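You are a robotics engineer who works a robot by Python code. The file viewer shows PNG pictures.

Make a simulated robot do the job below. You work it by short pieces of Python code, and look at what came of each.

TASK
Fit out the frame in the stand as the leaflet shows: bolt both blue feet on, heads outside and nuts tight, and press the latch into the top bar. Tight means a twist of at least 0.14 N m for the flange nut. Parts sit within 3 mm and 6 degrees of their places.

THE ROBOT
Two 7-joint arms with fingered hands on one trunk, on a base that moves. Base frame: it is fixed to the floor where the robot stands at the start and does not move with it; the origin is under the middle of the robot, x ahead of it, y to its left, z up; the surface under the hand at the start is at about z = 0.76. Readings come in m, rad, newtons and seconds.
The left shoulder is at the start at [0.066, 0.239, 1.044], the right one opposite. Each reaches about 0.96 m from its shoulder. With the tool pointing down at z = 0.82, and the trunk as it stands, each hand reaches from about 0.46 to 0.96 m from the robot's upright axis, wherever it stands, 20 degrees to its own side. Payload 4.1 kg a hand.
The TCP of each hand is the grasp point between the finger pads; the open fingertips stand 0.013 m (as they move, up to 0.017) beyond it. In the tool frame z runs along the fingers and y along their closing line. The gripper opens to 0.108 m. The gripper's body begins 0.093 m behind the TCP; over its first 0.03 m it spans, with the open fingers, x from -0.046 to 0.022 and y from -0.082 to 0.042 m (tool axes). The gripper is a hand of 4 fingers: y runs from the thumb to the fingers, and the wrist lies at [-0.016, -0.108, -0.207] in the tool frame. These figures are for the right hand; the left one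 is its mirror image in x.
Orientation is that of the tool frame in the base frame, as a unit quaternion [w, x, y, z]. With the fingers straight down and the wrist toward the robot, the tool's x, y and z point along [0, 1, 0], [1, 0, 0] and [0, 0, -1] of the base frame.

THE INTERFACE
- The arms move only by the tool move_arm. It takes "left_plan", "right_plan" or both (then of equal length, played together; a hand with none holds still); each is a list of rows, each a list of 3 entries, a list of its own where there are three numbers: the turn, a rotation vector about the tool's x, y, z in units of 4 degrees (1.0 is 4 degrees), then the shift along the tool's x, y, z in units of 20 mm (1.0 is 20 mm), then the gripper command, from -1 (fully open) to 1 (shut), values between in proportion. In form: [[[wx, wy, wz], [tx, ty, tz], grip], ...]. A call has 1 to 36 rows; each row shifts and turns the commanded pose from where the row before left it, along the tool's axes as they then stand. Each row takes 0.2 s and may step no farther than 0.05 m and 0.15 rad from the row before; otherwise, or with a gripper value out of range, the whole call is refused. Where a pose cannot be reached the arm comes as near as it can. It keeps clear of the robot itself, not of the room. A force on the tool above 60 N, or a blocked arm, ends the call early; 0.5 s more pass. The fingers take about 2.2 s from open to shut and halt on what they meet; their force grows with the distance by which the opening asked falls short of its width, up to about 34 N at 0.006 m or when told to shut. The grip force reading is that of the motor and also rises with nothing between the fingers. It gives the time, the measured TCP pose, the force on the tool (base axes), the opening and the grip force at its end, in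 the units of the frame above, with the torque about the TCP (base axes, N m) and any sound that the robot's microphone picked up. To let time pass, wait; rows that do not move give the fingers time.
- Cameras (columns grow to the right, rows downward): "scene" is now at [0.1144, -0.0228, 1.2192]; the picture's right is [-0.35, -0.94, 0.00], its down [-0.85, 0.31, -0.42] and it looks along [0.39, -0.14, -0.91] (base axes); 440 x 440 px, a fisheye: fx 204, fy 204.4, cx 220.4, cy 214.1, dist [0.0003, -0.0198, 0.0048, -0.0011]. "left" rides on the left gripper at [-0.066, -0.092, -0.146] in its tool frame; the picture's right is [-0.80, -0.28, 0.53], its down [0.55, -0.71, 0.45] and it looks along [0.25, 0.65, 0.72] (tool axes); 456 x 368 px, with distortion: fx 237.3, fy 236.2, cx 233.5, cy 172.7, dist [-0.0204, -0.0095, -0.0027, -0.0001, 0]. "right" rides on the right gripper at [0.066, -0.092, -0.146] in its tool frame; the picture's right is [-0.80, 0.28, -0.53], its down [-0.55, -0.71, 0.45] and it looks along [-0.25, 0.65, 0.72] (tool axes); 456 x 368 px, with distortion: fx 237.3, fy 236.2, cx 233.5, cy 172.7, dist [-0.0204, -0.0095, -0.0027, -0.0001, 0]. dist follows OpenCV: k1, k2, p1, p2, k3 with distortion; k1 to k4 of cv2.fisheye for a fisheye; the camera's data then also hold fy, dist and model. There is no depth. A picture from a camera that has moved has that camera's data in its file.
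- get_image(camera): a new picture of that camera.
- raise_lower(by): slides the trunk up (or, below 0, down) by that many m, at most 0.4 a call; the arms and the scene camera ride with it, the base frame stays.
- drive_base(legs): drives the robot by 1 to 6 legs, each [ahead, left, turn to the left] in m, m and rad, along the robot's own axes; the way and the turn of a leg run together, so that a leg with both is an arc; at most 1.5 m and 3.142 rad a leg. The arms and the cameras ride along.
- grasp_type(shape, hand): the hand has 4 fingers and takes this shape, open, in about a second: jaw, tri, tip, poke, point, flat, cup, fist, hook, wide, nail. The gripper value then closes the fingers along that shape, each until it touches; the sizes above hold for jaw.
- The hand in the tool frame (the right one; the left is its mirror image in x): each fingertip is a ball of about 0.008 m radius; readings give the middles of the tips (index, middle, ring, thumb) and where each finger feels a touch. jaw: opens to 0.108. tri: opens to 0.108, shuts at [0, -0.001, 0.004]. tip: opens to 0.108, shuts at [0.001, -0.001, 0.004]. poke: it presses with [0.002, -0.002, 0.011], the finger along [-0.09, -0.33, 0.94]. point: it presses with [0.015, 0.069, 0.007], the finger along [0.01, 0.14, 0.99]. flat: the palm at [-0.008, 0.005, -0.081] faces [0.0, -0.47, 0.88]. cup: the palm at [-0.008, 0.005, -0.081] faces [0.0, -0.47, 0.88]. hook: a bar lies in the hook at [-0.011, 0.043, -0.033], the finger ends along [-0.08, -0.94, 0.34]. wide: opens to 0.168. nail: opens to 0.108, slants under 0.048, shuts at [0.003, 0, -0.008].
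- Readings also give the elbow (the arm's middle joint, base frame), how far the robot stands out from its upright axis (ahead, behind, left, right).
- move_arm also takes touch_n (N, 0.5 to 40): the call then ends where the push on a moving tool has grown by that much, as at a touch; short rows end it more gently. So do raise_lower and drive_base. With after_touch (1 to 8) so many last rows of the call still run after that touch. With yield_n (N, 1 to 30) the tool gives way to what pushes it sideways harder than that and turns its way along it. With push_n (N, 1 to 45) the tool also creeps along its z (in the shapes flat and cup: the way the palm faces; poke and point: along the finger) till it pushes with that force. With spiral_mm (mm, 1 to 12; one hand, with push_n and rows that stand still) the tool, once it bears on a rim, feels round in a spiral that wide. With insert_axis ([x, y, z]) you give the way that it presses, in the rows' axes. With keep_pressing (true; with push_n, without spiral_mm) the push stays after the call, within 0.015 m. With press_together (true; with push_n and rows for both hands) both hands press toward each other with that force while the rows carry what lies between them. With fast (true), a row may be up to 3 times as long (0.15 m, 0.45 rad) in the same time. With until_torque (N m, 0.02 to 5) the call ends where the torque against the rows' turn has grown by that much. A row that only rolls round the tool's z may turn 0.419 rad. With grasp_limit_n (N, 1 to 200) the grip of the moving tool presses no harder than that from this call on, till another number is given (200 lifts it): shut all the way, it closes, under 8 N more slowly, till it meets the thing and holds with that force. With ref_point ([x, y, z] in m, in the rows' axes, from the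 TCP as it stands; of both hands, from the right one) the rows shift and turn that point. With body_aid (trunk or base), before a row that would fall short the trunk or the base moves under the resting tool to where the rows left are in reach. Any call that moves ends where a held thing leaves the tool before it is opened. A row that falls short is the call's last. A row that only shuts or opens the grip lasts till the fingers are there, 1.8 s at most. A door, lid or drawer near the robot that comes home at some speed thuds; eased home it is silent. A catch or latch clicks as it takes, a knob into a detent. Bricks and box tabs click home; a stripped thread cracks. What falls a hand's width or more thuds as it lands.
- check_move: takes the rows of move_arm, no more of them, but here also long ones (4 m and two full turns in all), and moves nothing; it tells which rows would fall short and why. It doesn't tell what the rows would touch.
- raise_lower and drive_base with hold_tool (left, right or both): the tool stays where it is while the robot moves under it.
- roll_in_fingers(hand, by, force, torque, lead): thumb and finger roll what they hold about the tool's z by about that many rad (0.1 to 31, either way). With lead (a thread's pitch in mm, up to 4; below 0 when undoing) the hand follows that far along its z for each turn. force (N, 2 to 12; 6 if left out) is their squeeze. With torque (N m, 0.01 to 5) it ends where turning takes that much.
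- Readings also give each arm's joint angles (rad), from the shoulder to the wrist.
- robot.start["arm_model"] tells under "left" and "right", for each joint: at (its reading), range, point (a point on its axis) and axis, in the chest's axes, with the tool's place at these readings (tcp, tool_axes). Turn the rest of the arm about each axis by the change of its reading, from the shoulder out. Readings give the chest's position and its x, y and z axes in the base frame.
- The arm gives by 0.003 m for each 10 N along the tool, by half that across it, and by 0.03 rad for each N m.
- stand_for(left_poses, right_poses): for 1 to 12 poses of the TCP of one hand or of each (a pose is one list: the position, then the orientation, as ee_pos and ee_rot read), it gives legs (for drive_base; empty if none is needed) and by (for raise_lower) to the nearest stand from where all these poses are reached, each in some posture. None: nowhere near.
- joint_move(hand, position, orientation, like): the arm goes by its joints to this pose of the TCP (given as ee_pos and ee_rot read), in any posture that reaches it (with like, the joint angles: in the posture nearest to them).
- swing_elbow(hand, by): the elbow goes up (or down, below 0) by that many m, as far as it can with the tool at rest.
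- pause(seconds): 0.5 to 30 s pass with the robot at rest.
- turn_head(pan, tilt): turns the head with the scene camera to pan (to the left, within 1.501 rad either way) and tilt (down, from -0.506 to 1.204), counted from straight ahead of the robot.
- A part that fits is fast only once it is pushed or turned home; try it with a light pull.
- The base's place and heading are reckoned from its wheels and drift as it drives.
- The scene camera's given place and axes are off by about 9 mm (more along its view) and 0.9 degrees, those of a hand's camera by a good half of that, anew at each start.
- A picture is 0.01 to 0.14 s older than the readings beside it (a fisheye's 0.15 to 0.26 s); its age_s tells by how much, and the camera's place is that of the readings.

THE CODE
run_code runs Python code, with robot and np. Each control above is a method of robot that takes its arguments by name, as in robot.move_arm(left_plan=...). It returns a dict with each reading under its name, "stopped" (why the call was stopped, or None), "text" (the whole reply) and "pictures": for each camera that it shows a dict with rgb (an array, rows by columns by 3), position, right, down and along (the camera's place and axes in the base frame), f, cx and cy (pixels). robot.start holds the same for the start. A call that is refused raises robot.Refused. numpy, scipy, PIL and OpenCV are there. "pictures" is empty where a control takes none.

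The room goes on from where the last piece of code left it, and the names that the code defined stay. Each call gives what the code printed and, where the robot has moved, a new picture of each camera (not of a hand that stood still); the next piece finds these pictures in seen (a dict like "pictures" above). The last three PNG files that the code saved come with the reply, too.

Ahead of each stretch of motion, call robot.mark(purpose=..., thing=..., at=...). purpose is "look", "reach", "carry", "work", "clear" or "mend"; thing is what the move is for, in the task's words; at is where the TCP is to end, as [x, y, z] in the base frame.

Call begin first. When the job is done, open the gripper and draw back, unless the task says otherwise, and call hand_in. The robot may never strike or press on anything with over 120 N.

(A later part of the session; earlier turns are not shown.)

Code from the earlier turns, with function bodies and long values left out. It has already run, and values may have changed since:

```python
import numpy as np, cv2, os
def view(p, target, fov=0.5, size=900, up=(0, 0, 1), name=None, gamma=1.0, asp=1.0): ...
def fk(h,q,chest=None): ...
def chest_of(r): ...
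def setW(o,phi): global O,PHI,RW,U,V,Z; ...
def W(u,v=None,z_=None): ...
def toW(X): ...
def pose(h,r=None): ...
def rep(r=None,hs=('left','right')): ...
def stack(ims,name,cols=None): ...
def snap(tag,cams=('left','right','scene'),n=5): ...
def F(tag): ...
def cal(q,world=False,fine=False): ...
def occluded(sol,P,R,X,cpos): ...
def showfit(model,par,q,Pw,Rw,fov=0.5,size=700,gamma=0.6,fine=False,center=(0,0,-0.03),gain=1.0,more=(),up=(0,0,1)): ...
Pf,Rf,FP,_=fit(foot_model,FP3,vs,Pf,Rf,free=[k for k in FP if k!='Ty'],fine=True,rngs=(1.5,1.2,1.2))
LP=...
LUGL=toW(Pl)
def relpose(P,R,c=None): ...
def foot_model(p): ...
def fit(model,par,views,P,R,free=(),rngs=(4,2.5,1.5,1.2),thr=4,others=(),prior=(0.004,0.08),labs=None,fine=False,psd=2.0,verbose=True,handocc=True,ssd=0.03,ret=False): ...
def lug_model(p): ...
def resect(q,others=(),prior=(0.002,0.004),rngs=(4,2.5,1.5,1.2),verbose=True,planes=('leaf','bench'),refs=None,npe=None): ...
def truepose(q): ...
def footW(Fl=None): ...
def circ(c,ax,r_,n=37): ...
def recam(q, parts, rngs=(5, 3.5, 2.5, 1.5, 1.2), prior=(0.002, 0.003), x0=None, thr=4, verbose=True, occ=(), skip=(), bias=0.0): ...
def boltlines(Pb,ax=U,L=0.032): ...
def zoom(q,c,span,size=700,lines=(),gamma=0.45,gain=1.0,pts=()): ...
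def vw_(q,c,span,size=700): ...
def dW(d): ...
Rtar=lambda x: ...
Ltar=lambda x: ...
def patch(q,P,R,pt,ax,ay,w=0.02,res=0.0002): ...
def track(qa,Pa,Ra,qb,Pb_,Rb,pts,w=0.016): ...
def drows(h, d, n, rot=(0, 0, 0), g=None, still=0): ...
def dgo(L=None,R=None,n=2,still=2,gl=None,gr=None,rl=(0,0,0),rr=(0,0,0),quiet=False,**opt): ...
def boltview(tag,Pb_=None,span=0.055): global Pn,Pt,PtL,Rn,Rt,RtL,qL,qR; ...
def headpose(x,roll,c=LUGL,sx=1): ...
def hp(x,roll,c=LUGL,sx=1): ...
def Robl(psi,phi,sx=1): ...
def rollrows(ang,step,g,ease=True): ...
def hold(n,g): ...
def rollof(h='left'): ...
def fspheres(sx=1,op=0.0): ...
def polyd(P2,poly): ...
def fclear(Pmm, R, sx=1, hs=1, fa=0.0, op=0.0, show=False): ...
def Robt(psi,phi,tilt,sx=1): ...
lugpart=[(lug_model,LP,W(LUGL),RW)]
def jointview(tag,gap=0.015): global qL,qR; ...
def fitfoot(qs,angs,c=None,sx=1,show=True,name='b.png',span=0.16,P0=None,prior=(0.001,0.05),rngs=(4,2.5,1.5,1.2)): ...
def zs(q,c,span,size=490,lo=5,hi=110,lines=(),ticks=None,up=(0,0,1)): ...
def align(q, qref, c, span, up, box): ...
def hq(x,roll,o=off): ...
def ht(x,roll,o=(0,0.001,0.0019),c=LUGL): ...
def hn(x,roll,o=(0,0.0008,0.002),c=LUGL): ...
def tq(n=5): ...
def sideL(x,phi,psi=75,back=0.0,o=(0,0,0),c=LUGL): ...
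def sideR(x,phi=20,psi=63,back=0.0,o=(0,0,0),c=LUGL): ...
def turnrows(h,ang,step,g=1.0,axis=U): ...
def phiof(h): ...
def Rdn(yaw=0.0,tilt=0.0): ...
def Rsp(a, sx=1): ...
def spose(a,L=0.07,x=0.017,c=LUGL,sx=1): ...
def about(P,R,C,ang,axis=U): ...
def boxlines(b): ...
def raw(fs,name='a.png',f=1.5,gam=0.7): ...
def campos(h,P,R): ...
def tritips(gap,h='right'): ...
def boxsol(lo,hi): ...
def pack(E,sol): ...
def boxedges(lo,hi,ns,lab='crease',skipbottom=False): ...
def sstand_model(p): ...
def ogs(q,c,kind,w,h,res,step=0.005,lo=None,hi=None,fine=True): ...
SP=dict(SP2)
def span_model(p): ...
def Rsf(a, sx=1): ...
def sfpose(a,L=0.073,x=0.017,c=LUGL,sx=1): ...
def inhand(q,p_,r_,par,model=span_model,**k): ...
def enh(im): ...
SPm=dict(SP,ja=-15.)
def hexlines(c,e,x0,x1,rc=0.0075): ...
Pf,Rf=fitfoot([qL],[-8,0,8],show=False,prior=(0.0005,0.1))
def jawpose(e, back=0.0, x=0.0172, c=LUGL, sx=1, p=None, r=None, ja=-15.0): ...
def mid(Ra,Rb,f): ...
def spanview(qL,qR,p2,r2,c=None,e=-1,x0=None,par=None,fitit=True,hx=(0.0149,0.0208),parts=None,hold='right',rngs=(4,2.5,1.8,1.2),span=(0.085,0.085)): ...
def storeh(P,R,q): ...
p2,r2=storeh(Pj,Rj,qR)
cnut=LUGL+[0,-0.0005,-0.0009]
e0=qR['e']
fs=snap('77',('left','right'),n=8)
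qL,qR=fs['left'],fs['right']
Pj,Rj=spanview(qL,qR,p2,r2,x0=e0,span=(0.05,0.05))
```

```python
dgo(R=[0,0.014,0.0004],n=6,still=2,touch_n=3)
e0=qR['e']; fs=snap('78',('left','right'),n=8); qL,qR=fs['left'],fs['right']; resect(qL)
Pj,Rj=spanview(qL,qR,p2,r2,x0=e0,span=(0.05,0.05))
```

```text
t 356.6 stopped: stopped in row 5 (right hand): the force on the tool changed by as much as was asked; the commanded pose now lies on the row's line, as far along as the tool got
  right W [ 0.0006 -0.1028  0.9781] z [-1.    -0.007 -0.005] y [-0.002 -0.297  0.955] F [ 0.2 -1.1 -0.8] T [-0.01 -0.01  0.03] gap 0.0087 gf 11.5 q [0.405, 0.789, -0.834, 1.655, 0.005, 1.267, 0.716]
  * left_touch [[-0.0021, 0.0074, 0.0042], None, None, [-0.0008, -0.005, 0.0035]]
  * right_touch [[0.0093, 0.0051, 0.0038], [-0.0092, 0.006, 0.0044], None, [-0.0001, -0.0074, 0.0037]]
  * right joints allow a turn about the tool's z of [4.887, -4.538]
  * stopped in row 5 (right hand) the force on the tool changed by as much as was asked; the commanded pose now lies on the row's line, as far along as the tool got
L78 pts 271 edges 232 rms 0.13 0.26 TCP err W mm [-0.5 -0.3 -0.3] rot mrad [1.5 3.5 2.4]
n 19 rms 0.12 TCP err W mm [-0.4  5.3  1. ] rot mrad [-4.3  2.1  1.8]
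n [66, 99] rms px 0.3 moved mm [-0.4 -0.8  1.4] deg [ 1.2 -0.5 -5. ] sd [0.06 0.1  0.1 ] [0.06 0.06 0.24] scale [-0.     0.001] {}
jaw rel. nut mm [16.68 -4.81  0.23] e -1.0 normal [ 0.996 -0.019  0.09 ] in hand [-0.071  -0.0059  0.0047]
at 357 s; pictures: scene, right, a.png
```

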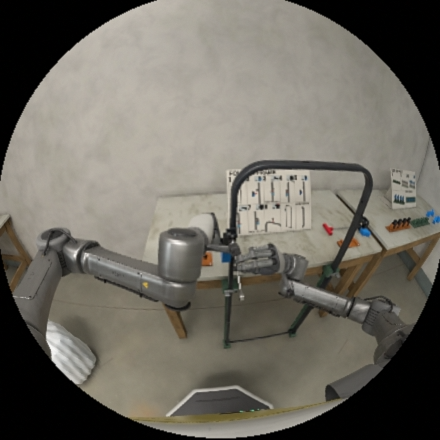

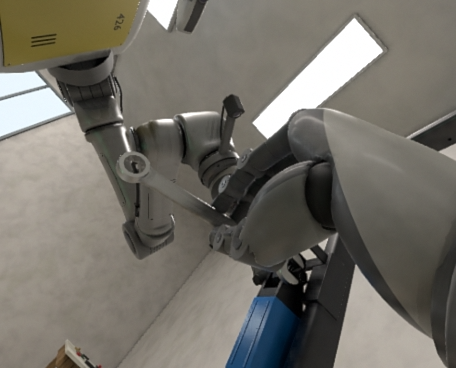

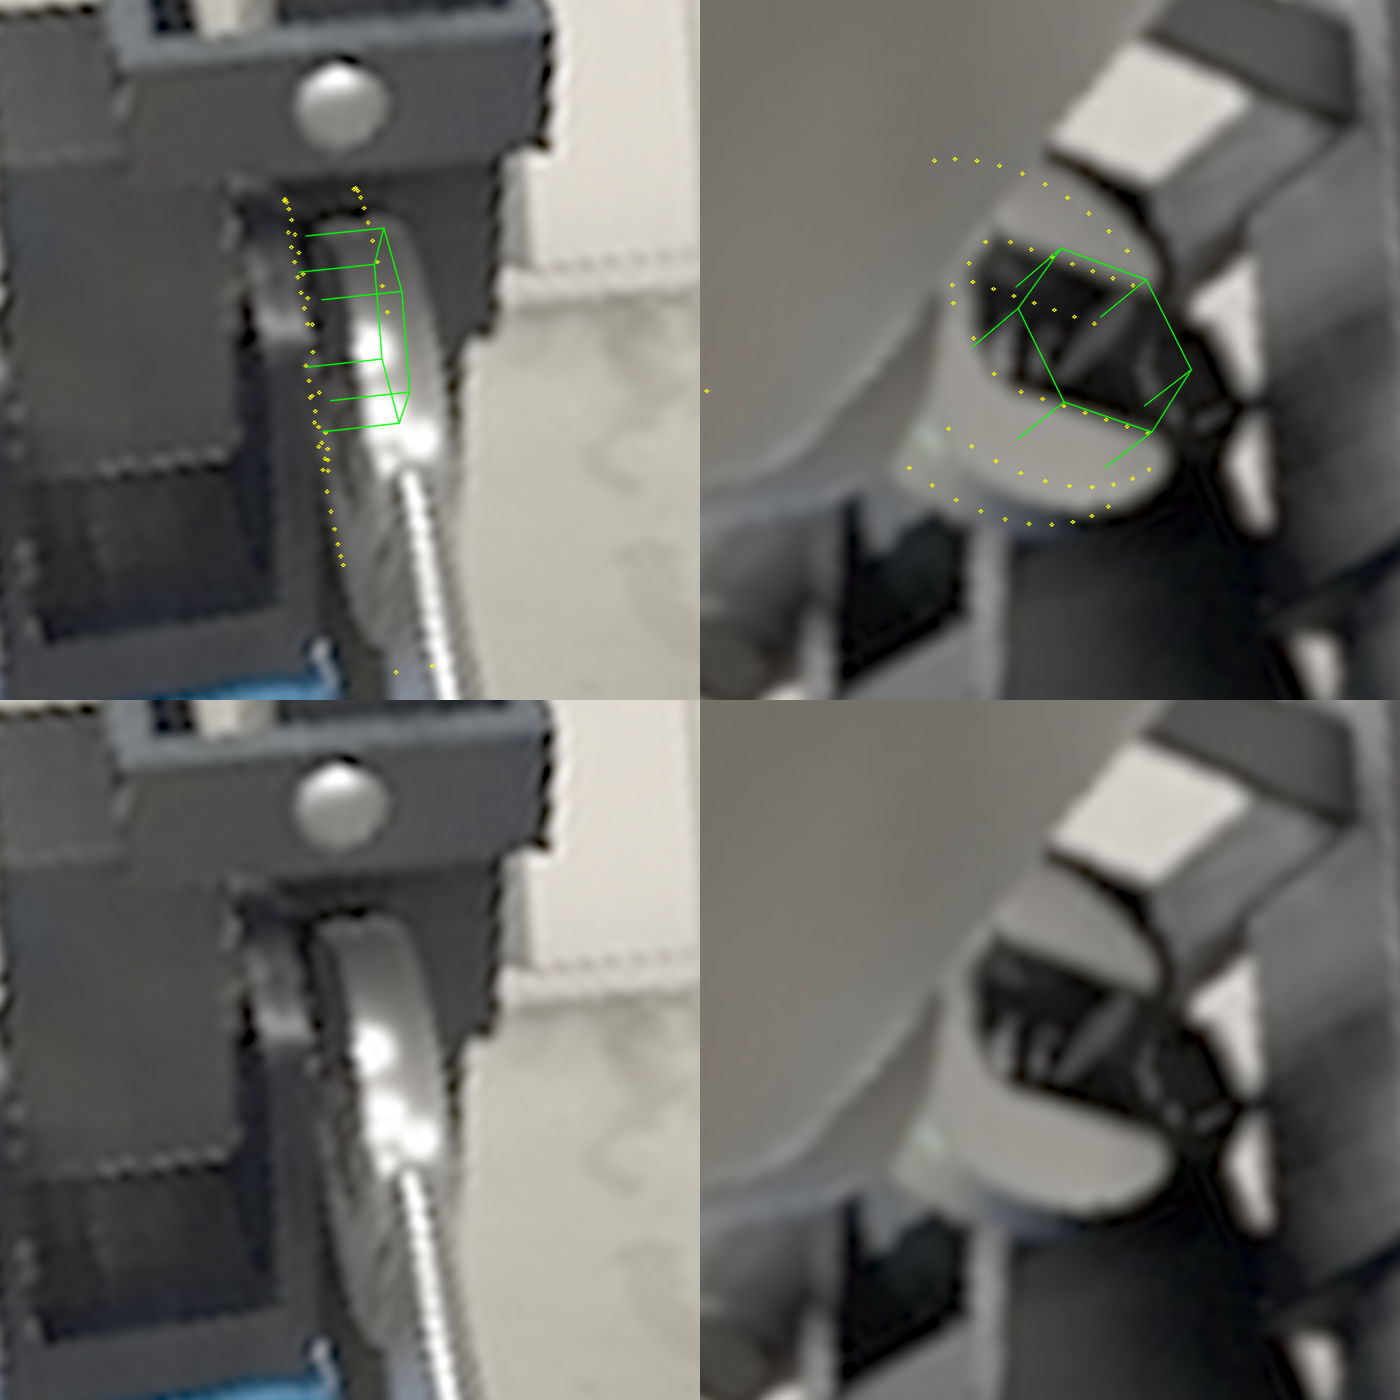

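```python
rep()
fs=snap('78b',('left','right'),n=10); qL,qR=fs['left'],fs['right']; resect(qL)
qR['e']=F('R77')['e'].copy()
Pt,Rt=truepose(qR); P,R=Pt+Rt@p2,Rt@r2; print(((toW(P)-cnut)*1000).round(1))
X=lug_model(LP); ims=[]
for q in (F('R77'),qR):
    ims.append(showfit(lug_model,LP,q,W(LUGL),RW,fov=0.33,fine=True,center=(0.015,0,0),gamma=0.55))
for q in (F('L77'),qL):
    ims.append(showfit(lug_model,LP,q,W(LUGL),RW,fov=0.45,fine=True,center=(0.0,0,0),gamma=0.55))
stack(ims,'a.png',2)
```

```text
t 356.6 stopped: stopped in row 5 (right hand): the force on the tool changed by as much as was asked; the commanded pose now lies on the row's line, as far along as the tool got
  left W [-0.0431 -0.0249  0.999 ] z [ 0.308  0.34  -0.889] y [-0.     0.934  0.357] F [-2.3  0.9 -0.2] T [-0.   -0.02  0.01] gap 0.0076 gf 23.7 q [1.236, 0.613, -1.391, 2.313, 0.215, -1.613, 1.946]
  right W [ 0.0006 -0.1028  0.9781] z [-1.    -0.007 -0.005] y [-0.002 -0.297  0.955] F [ 0.2 -1.1 -0.8] T [-0.01 -0.01  0.03] gap 0.0087 gf 11.5 q [0.405, 0.789, -0.834, 1.655, 0.005, 1.267, 0.716]
  * left_touch [[-0.0021, 0.0074, 0.0042], None, None, [-0.0008, -0.005, 0.0035]]
  * right_touch [[0.0093, 0.0051, 0.0038], [-0.0092, 0.006, 0.0044], None, [-0.0001, -0.0074, 0.0037]]
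  * right joints allow a turn about the tool's z of [4.887, -4.538]
  * stopped in row 5 (right hand) the force on the tool changed by as much as was asked; the commanded pose now lies on the row's line, as far along as the tool got
L78b pts 273 edges 234 rms 0.13 0.26 TCP err W mm [-0.5 -0.3 -0.3] rot mrad [1.4 3.5 2.4]
[20.4 -9.   0. ]
at 357 s; pictures: a.png
```

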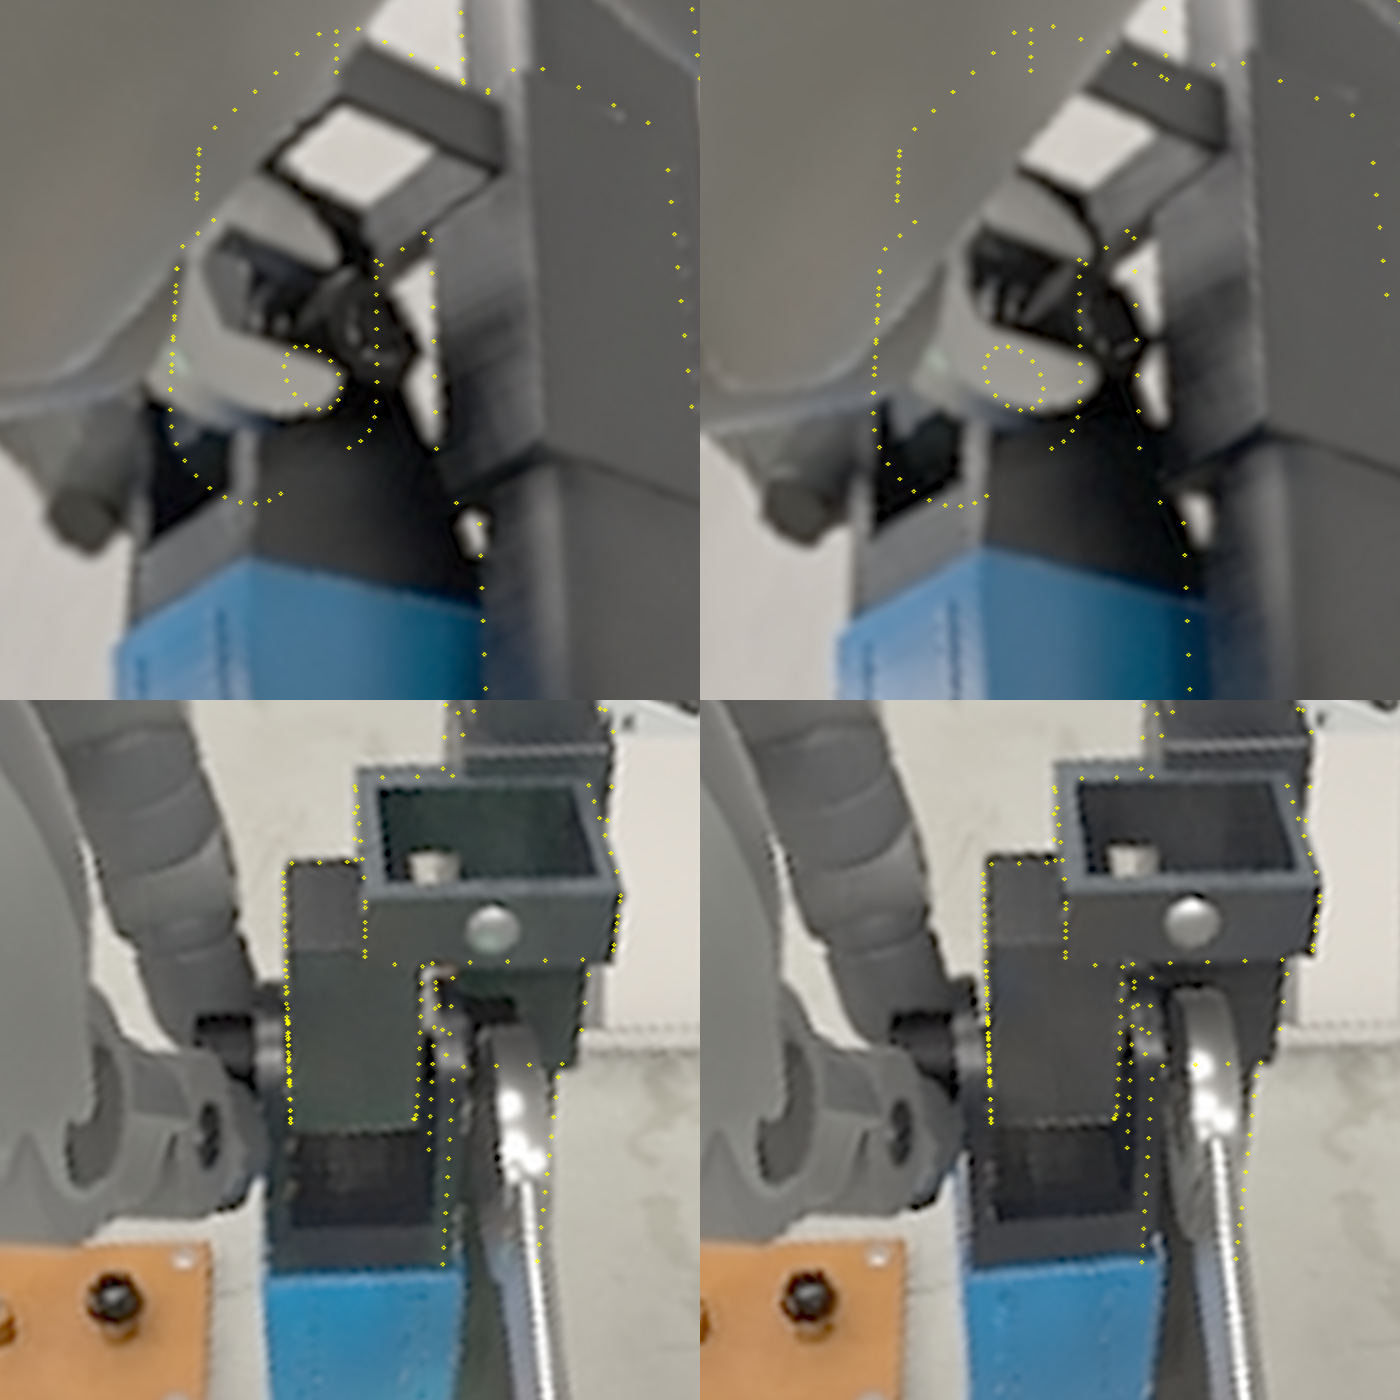

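```python
dgo(R=[0,0.008,0],n=5,still=2,touch_n=5)
def jaw_measure(tag,span=(0.05,0.05),e=-1):
    global qL,qR,Pf,Rf,Pj,Rj
    fs=snap(tag,('left','right'),n=8); qL,qR=fs['left'],fs['right']; resect(qL)
    Pt,Rt=pose('right'); sp=(span_model(SPm)[3],Pt+Rt@p2,Rt@r2)
    Pf,Rf,_,_=fit(foot_model,FP,[(qL,None)],Pf,Rf,fine=True,others=[(lug_model(LP)[3],W(LUGL),RW),sp],rngs=(3,2,1.5,1.2),prior=(0.0005,0.05),verbose=False,ssd=0.015); relpose(Pf,Rf)
    Pj,Rj=spanview(qL,qR,p2,r2,x0=None,e=e,span=span,parts=lugpart+[(foot_model,FP,Pf,Rf)],rngs=(2.5,1.8,1.2))
jaw_measure('79')
```

```text
t 357.9 stopped: stopped in row 4 (right hand): the force on the tool changed by as much as was asked; the commanded pose now lies on the row's line, as far along as the tool got
  right W [-0.0017 -0.1004  0.9764] z [-1.    -0.007 -0.005] y [-0.002 -0.297  0.955] F [ 0.7 -3.3 -1.6] T [ 0.07 -0.03  0.  ] gap 0.0088 gf 11.3 q [0.41, 0.784, -0.836, 1.646, 0.005, 1.269, 0.717]
  * left_touch [[-0.0021, 0.0061, 0.0037], None, None, [-0.0021, -0.005, 0.0028]]
  * right_touch [[0.0094, 0.0047, 0.0041], [-0.0091, 0.0061, 0.0038], None, [0.0002, -0.0088, 0.0022]]
  * right joints allow a turn about the tool's z of [4.887, -4.538]
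  * stopped in row 4 (right hand) the force on the tool changed by as much as was asked; the commanded pose now lies on the row's line, as far along as the tool got
L79 pts 255 edges 239 rms 0.12 0.26 TCP err W mm [-0.1 -1.3 -0.4] rot mrad [2.7 3.8 2.1]
rel to lug mm [0.43 0.51 0.  ] rot deg [ 5.52 -1.13  4.16]
n 91 rms 0.28 TCP err W mm [-1.9  1.9  5.2] rot mrad [0.1 0.8 1.8]
n [42, 56] rms px 0.29 moved mm [-0.5  1.2 -0.1] deg [-0.  -0.3 -4.3] sd [0.09 0.15 0.25] [0.12 0.07 0.46] scale [0. 0.] {}
jaw rel. nut mm [12.82 -3.89  1.46] e 0.0 normal [ 0.997 -0.018  0.077] in hand [-0.0725 -0.008   0.0048]
at 358 s; pictures: scene, a.png
```

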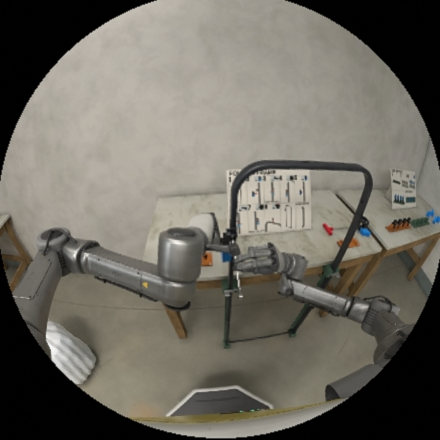

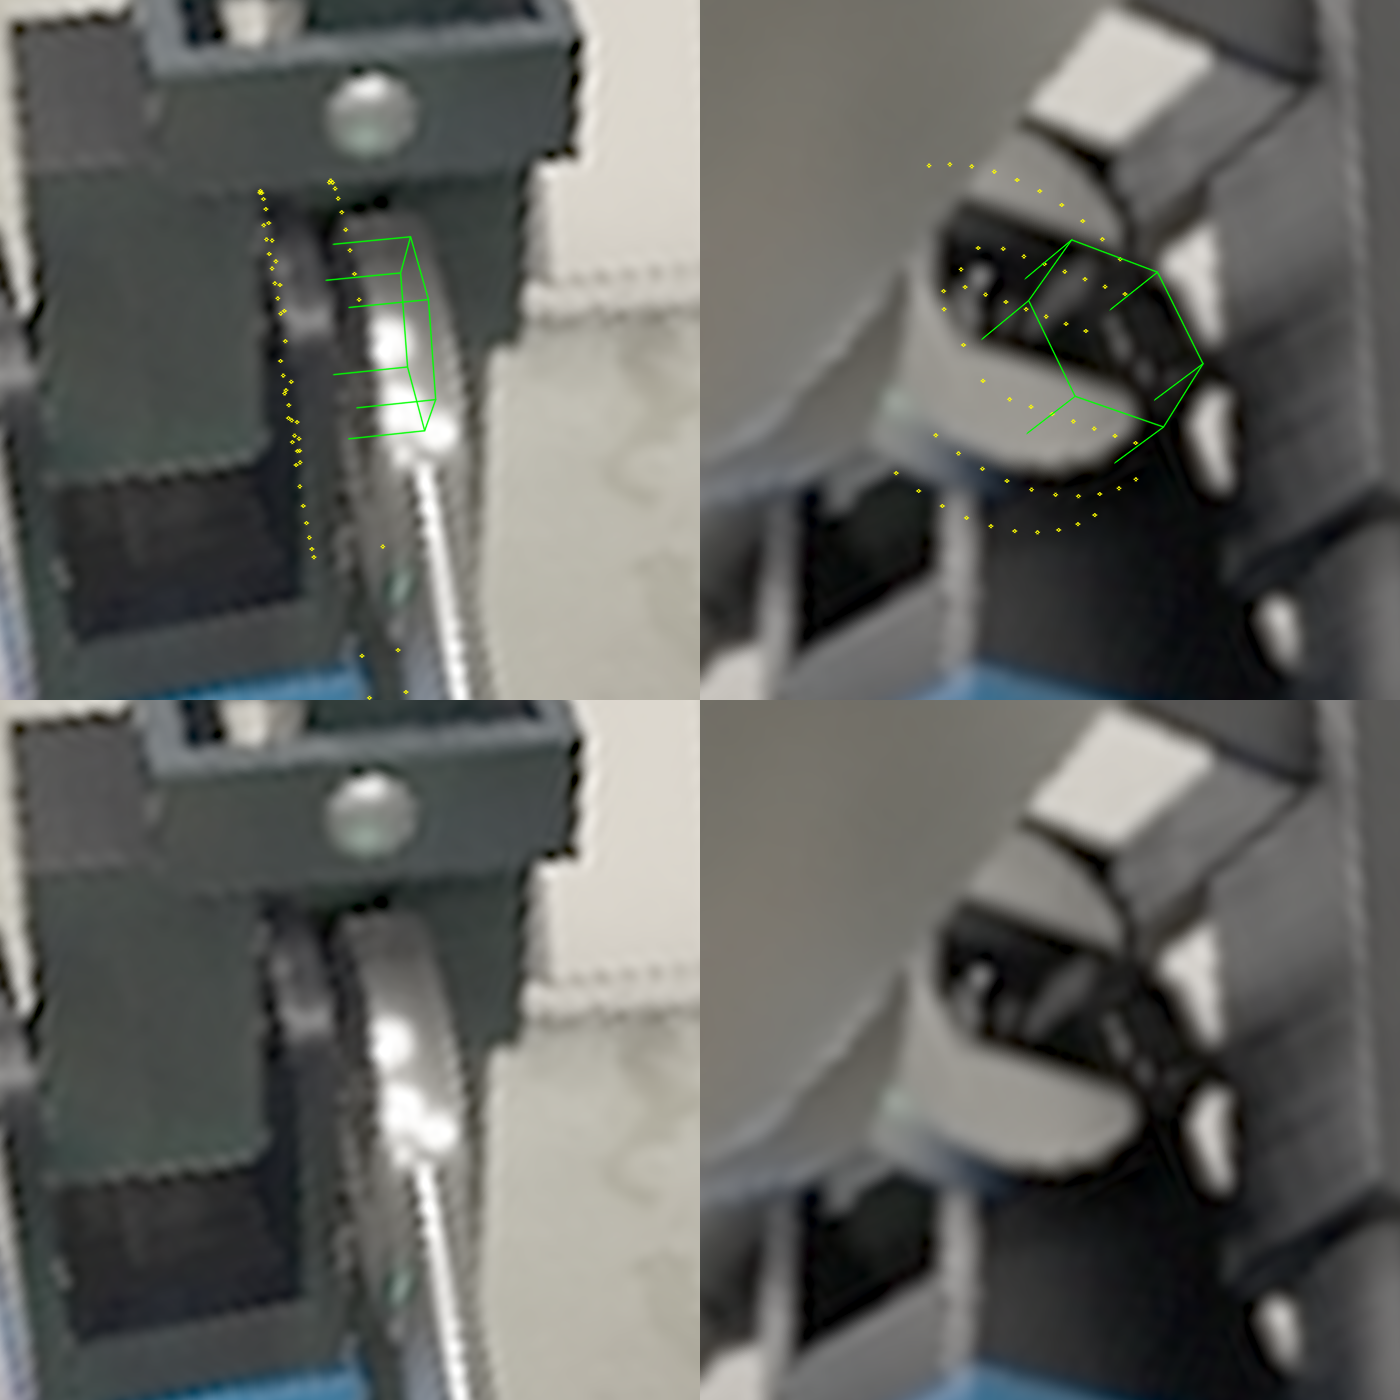

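```python
def fkW(q,h='right'):
    s=q['st']; p,T,_,_=fk(h,np.array(s[h+'_joint angles']),chest_of(s)); return toW(p),T
for t in ('R75','R76','R77','R78','R79'):
    q=F(t); print(t,(fkW(q)[0]*1000).round(1),(toW(pose('right',q['st'])[0])*1000).round(1),(toW(truepose(q)[0])*1000).round(1),q['st']['chest position'])
# image-based shift between R77 and R79 on the bracket ring
def shiftcam(qa,qb,Xs,half=22,res=0.00015,srch=45):
    # the same world patches in two pictures of one camera -> refine qb['e'] (translation only)
    uv=[];XX=[]
    for X in Xs:
        va=view(cal(qa,fine=True),X,res*(2*half+1)/np.linalg.norm(X-qa['position']),2*half+1); n=2*(half+srch)+1
        vb=view(cal(qb,fine=True),X,res*n/np.linalg.norm(X-qa['position']),n)
        c=cv2.matchTemplate(vb['rgb'].mean(2).astype(np.float32),va['rgb'].mean(2).astype(np.float32),cv2.TM_CCOEFF_NORMED); yy,xx=np.unravel_index(c.argmax(),c.shape)
        print(round(float(c.max()),2),(xx-srch)*res*1000,(yy-srch)*res*1000,end=' | ')
    print()
qR['e']=F('R77')['e'].copy()
Xs=[W(LUGL+np.array(x)/1000) for x in ((29.5,12.6,22.4),(14.2,12.6,-14),(32.4,12.6,-14),(3,10.5,22.4))]
shiftcam(F('R77'),qR,Xs,half=30)
stack([zoom(F('R77'),W(LUGL+[0.018,0,0]),0.06,pts=[(x,0) for x in Xs],gamma=0.55),zoom(qR,W(LUGL+[0.018,0,0]),0.06,pts=[(x,0) for x in Xs],gamma=0.55),zs(F('R77'),W(LUGL+[0.018,-0.004,0]),0.035,size=700,lo=3,hi=70),zs(qR,W(LUGL+[0.018,-0.004,0]),0.035,size=700,lo=3,hi=70)],'a.png',2)
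```

```text
R75 [   6.4 -131.6  973.3] [   6.2 -130.6  973.3] [   6.6 -131.2  973.5] [0.3967, 0.2322, 1.1688]
R76 [   0.6 -112.4  983.8] [   0.7 -110.1  983.6] [   0.6 -111.5  983.6] [0.3966, 0.2323, 1.1688]
R77 [   1.  -110.8  979.4] [   0.1 -108.2  979.6] [   0.9 -108.9  979.4] [0.3966, 0.2323, 1.1688]
R78 [   1.1 -103.5  979.9] [   0.6 -102.8  978.1] [  0.2 -97.5 979.1] [0.3966, 0.2321, 1.1688]
R79 [  -0.2 -101.5  979.2] [  -1.7 -100.4  976.4] [ -3.5 -98.5 981.6] [0.3965, 0.2317, 1.1688]
0.96 1.2 -1.2 | 0.99 1.05 -1.3499999999999999 | 0.98 1.2 -1.2 | 0.61 2.25 -2.1 |
at 358 s; pictures: a.png
```

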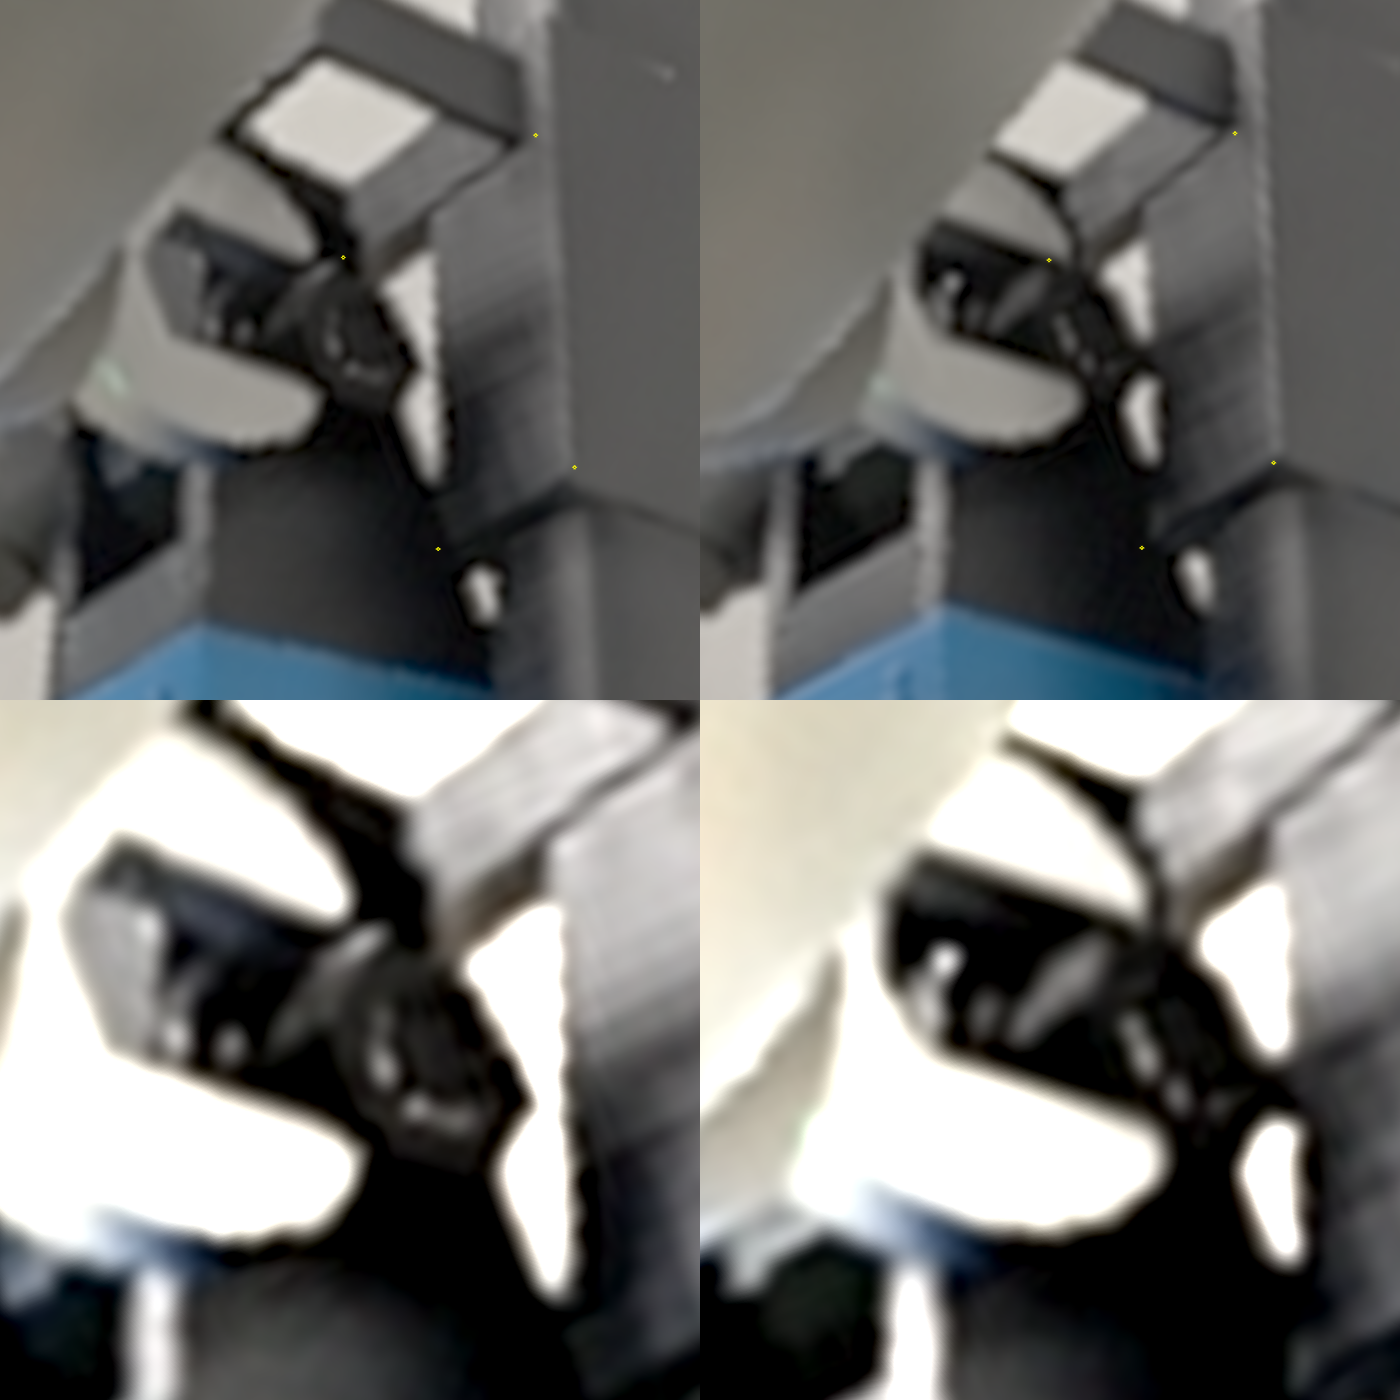

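```python
def crop(q,x0,y0,w,h,f=10,lo=3,hi=130):
    g=cv2.resize(q['rgb'][y0:y0+h,x0:x0+w].astype(np.float32),None,fx=f,fy=f,interpolation=cv2.INTER_LANCZOS4); return 255*np.clip((g-lo)/(hi-lo),0,1)**0.7
stack([crop(F(t),270,244,48,48) for t in ('R77','R78b','R79')]+[crop(F(t),110,142,48,48,hi=200) for t in ('R77','R78b','R79')],'a.png',3)
def nutortho(q,x,c=cnut,w=0.034,kind='left',lo=3,hi=120):
    return ogs(q,c+[x,-0.004,0],'right',w,w,w/480,step=0.005,lo=np.full(3,lo),hi=np.full(3,hi))
stack([nutortho(F(t),0.0206) for t in ('R75','R76','R77')]+[nutortho(F(t),0.0206,hi=40) for t in ('R75','R76','R77')],'b.png',3)
```

```text
at 358 s; pictures: a.png, b.png
```

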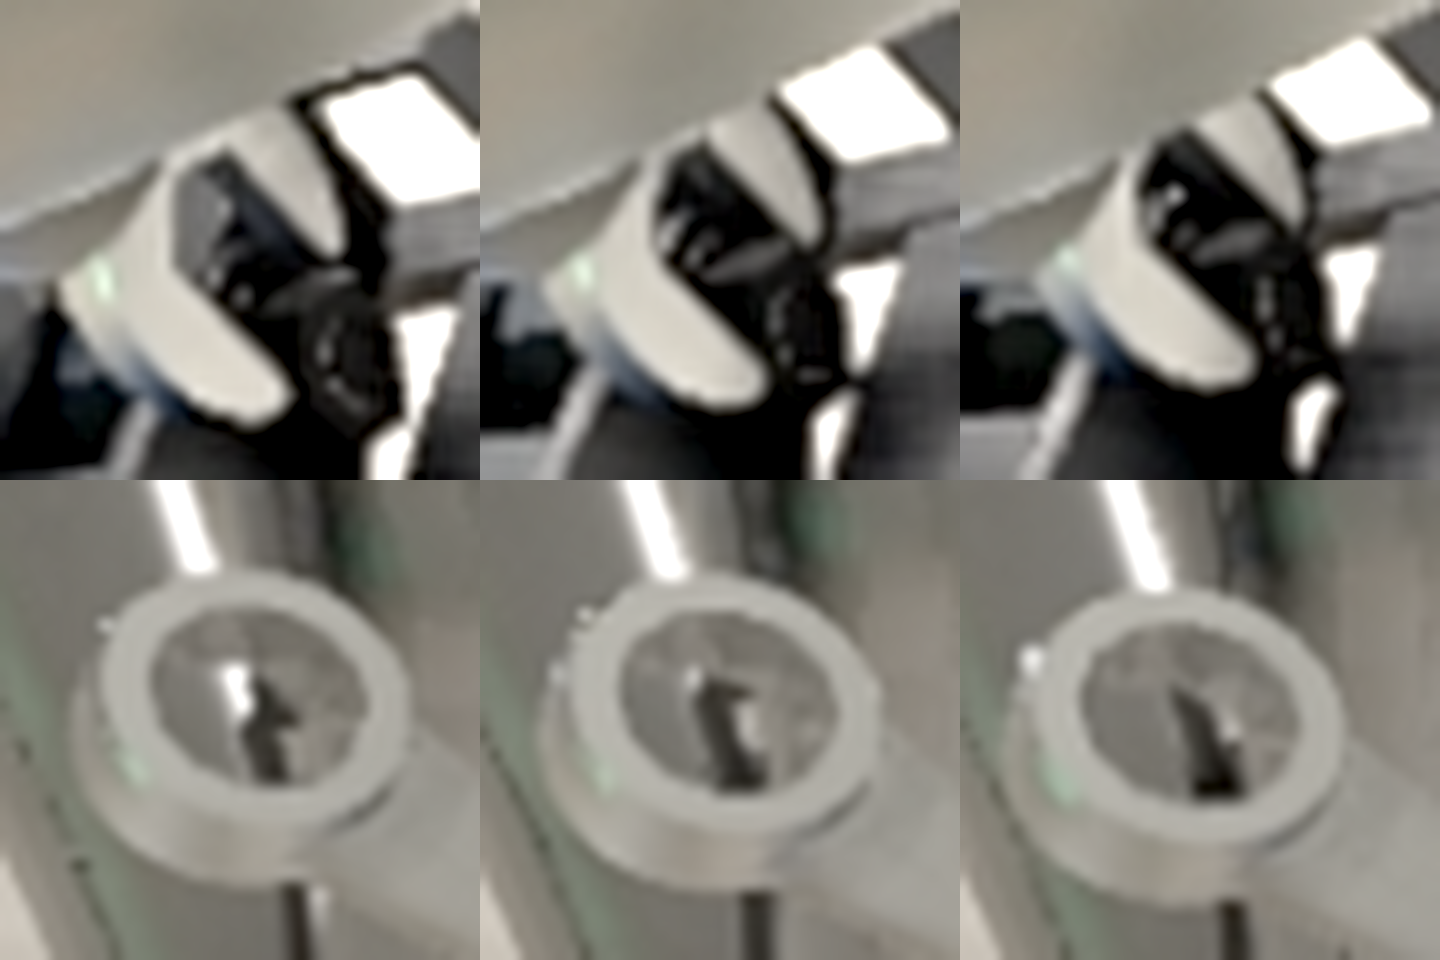

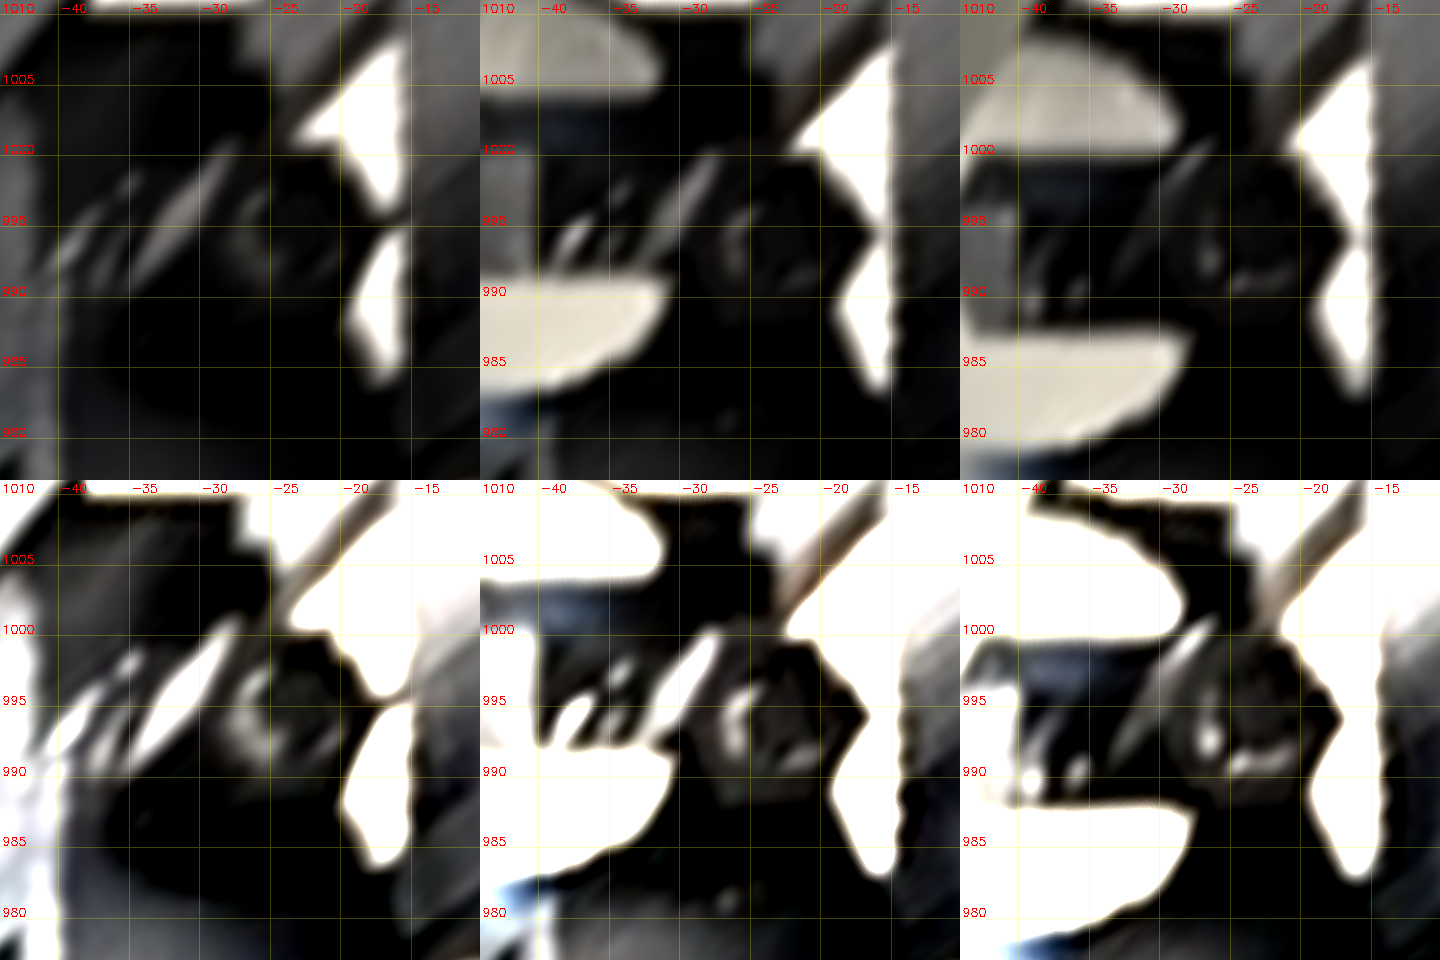

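```python
dgo(R=[0.0008,0,0.0036],n=3,still=3)
fs=snap('80',('left','right'),n=8); qL,qR=fs['left'],fs['right']
print((fkW(qR)[0]*1000).round(1))
stack([crop(F(t),270,244,48,48) for t in ('R77','R79','R80')]+[crop(F(t),250,180,48,48) for t in ('L77','L79','L80')],'a.png',3)
```

```text
t 359.6 stopped: None
  right W [-0.0007 -0.0994  0.9822] z [-1.    -0.01  -0.004] y [-0.001 -0.294  0.956] F [ 0.7 -5.4 -2.1] T [-0.03  0.    0.03] gap 0.0084 gf 10.8 q [0.41, 0.789, -0.833, 1.656, 0.009, 1.262, 0.723]
  * left_mean force [-3.27, 0.92, 0.01]
  * left_touch [[-0.0018, 0.006, 0.0041], None, None, [-0.0013, -0.0044, 0.0042]]
  * right_mean force [1.28, -5.04, -2.27]
  * right_touch [[0.0098, 0.0057, 0.0037], [-0.009, 0.005, 0.0037], None, [-0.0001, -0.0077, 0.0031]]
  * right joints allow a turn about the tool's z of [4.887, -4.538]
[  -0.6 -102.4  983.2]
at 360 s; pictures: scene, right, a.png
```

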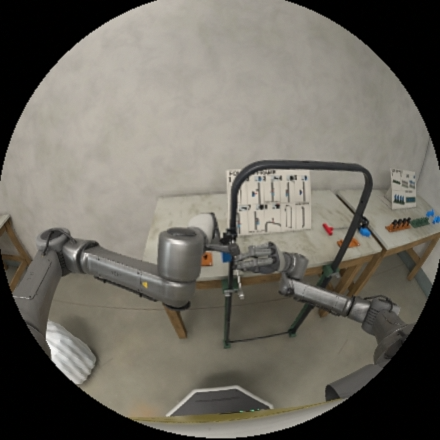

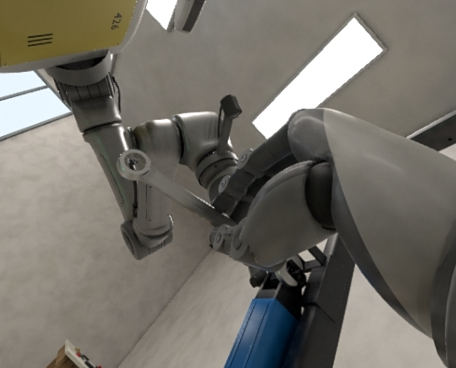

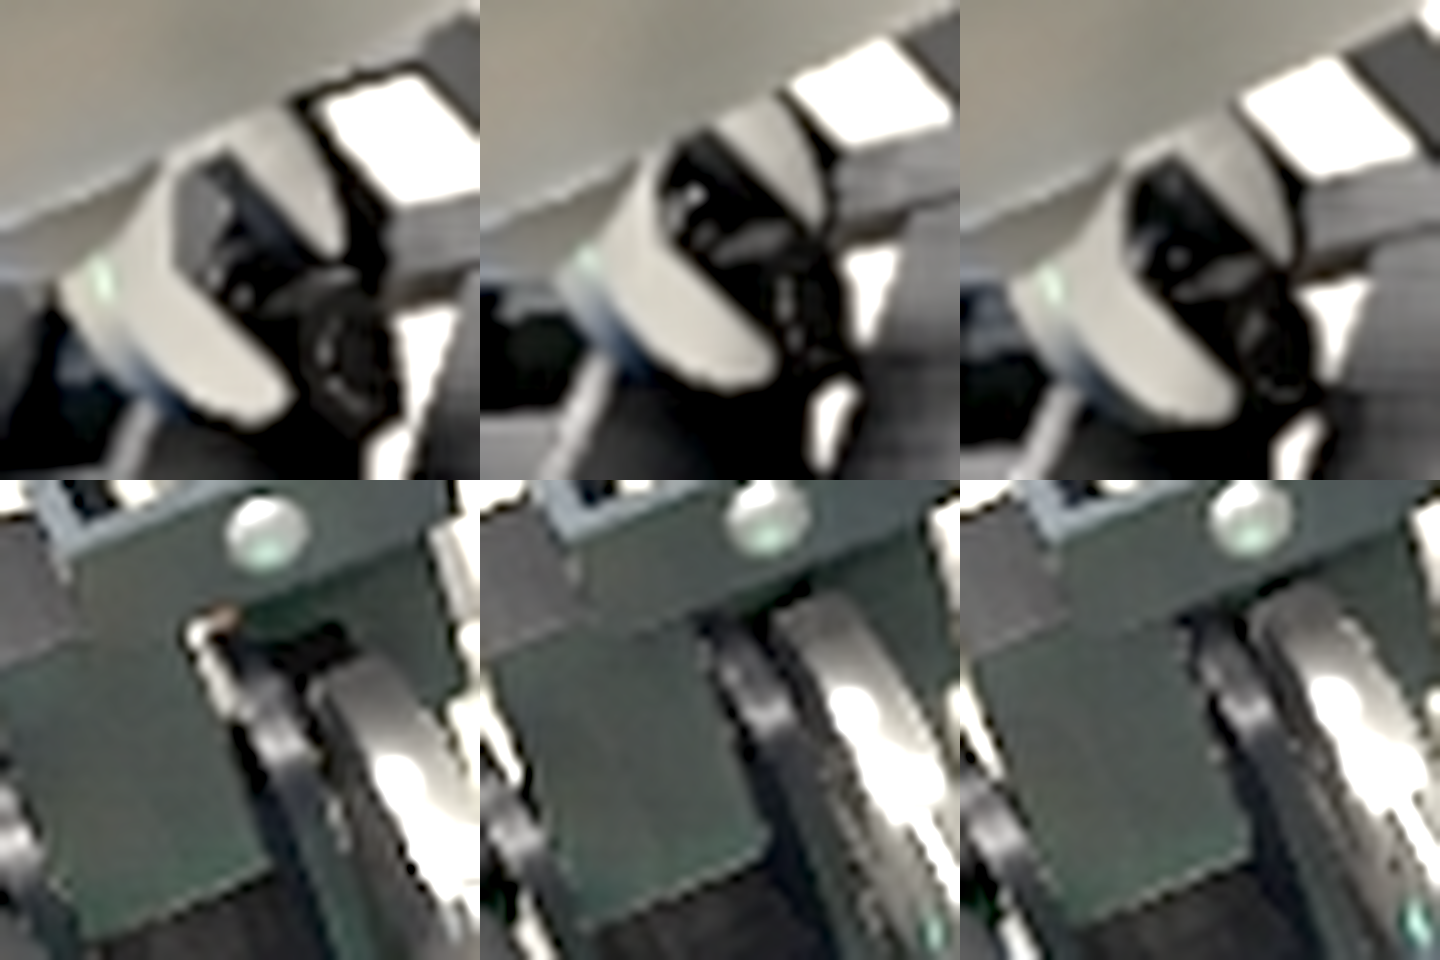

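```python
A=tq(5)
fs=snap('80b',('left','right'),n=12); qL,qR=fs['left'],fs['right']; resect(qL)
stack([zs(F('L74'),W(LUGL+[0.016,-0.002,0]),0.03,size=700,lo=3,hi=90),zs(qL,W(LUGL+[0.016,-0.002,0]),0.03,size=700,lo=3,hi=130)],'a.png')
```

```text
TL [-0.001  0.006 -0.004] TR [-0.031 -0.005  0.014] FL [-3.21  1.24 -0.1 ] FR [ 0.49 -4.94 -2.32] u samples [ 0.01  0.04 -0.03 -0.02  0.  ] [-0.03 -0.01 -0.04 -0.04 -0.04]
L80b pts 250 edges 243 rms 0.11 0.27 TCP err W mm [-0.1 -1.3 -0.5] rot mrad [2.6 4.  1.4]
at 362 s; pictures: scene, a.png
```

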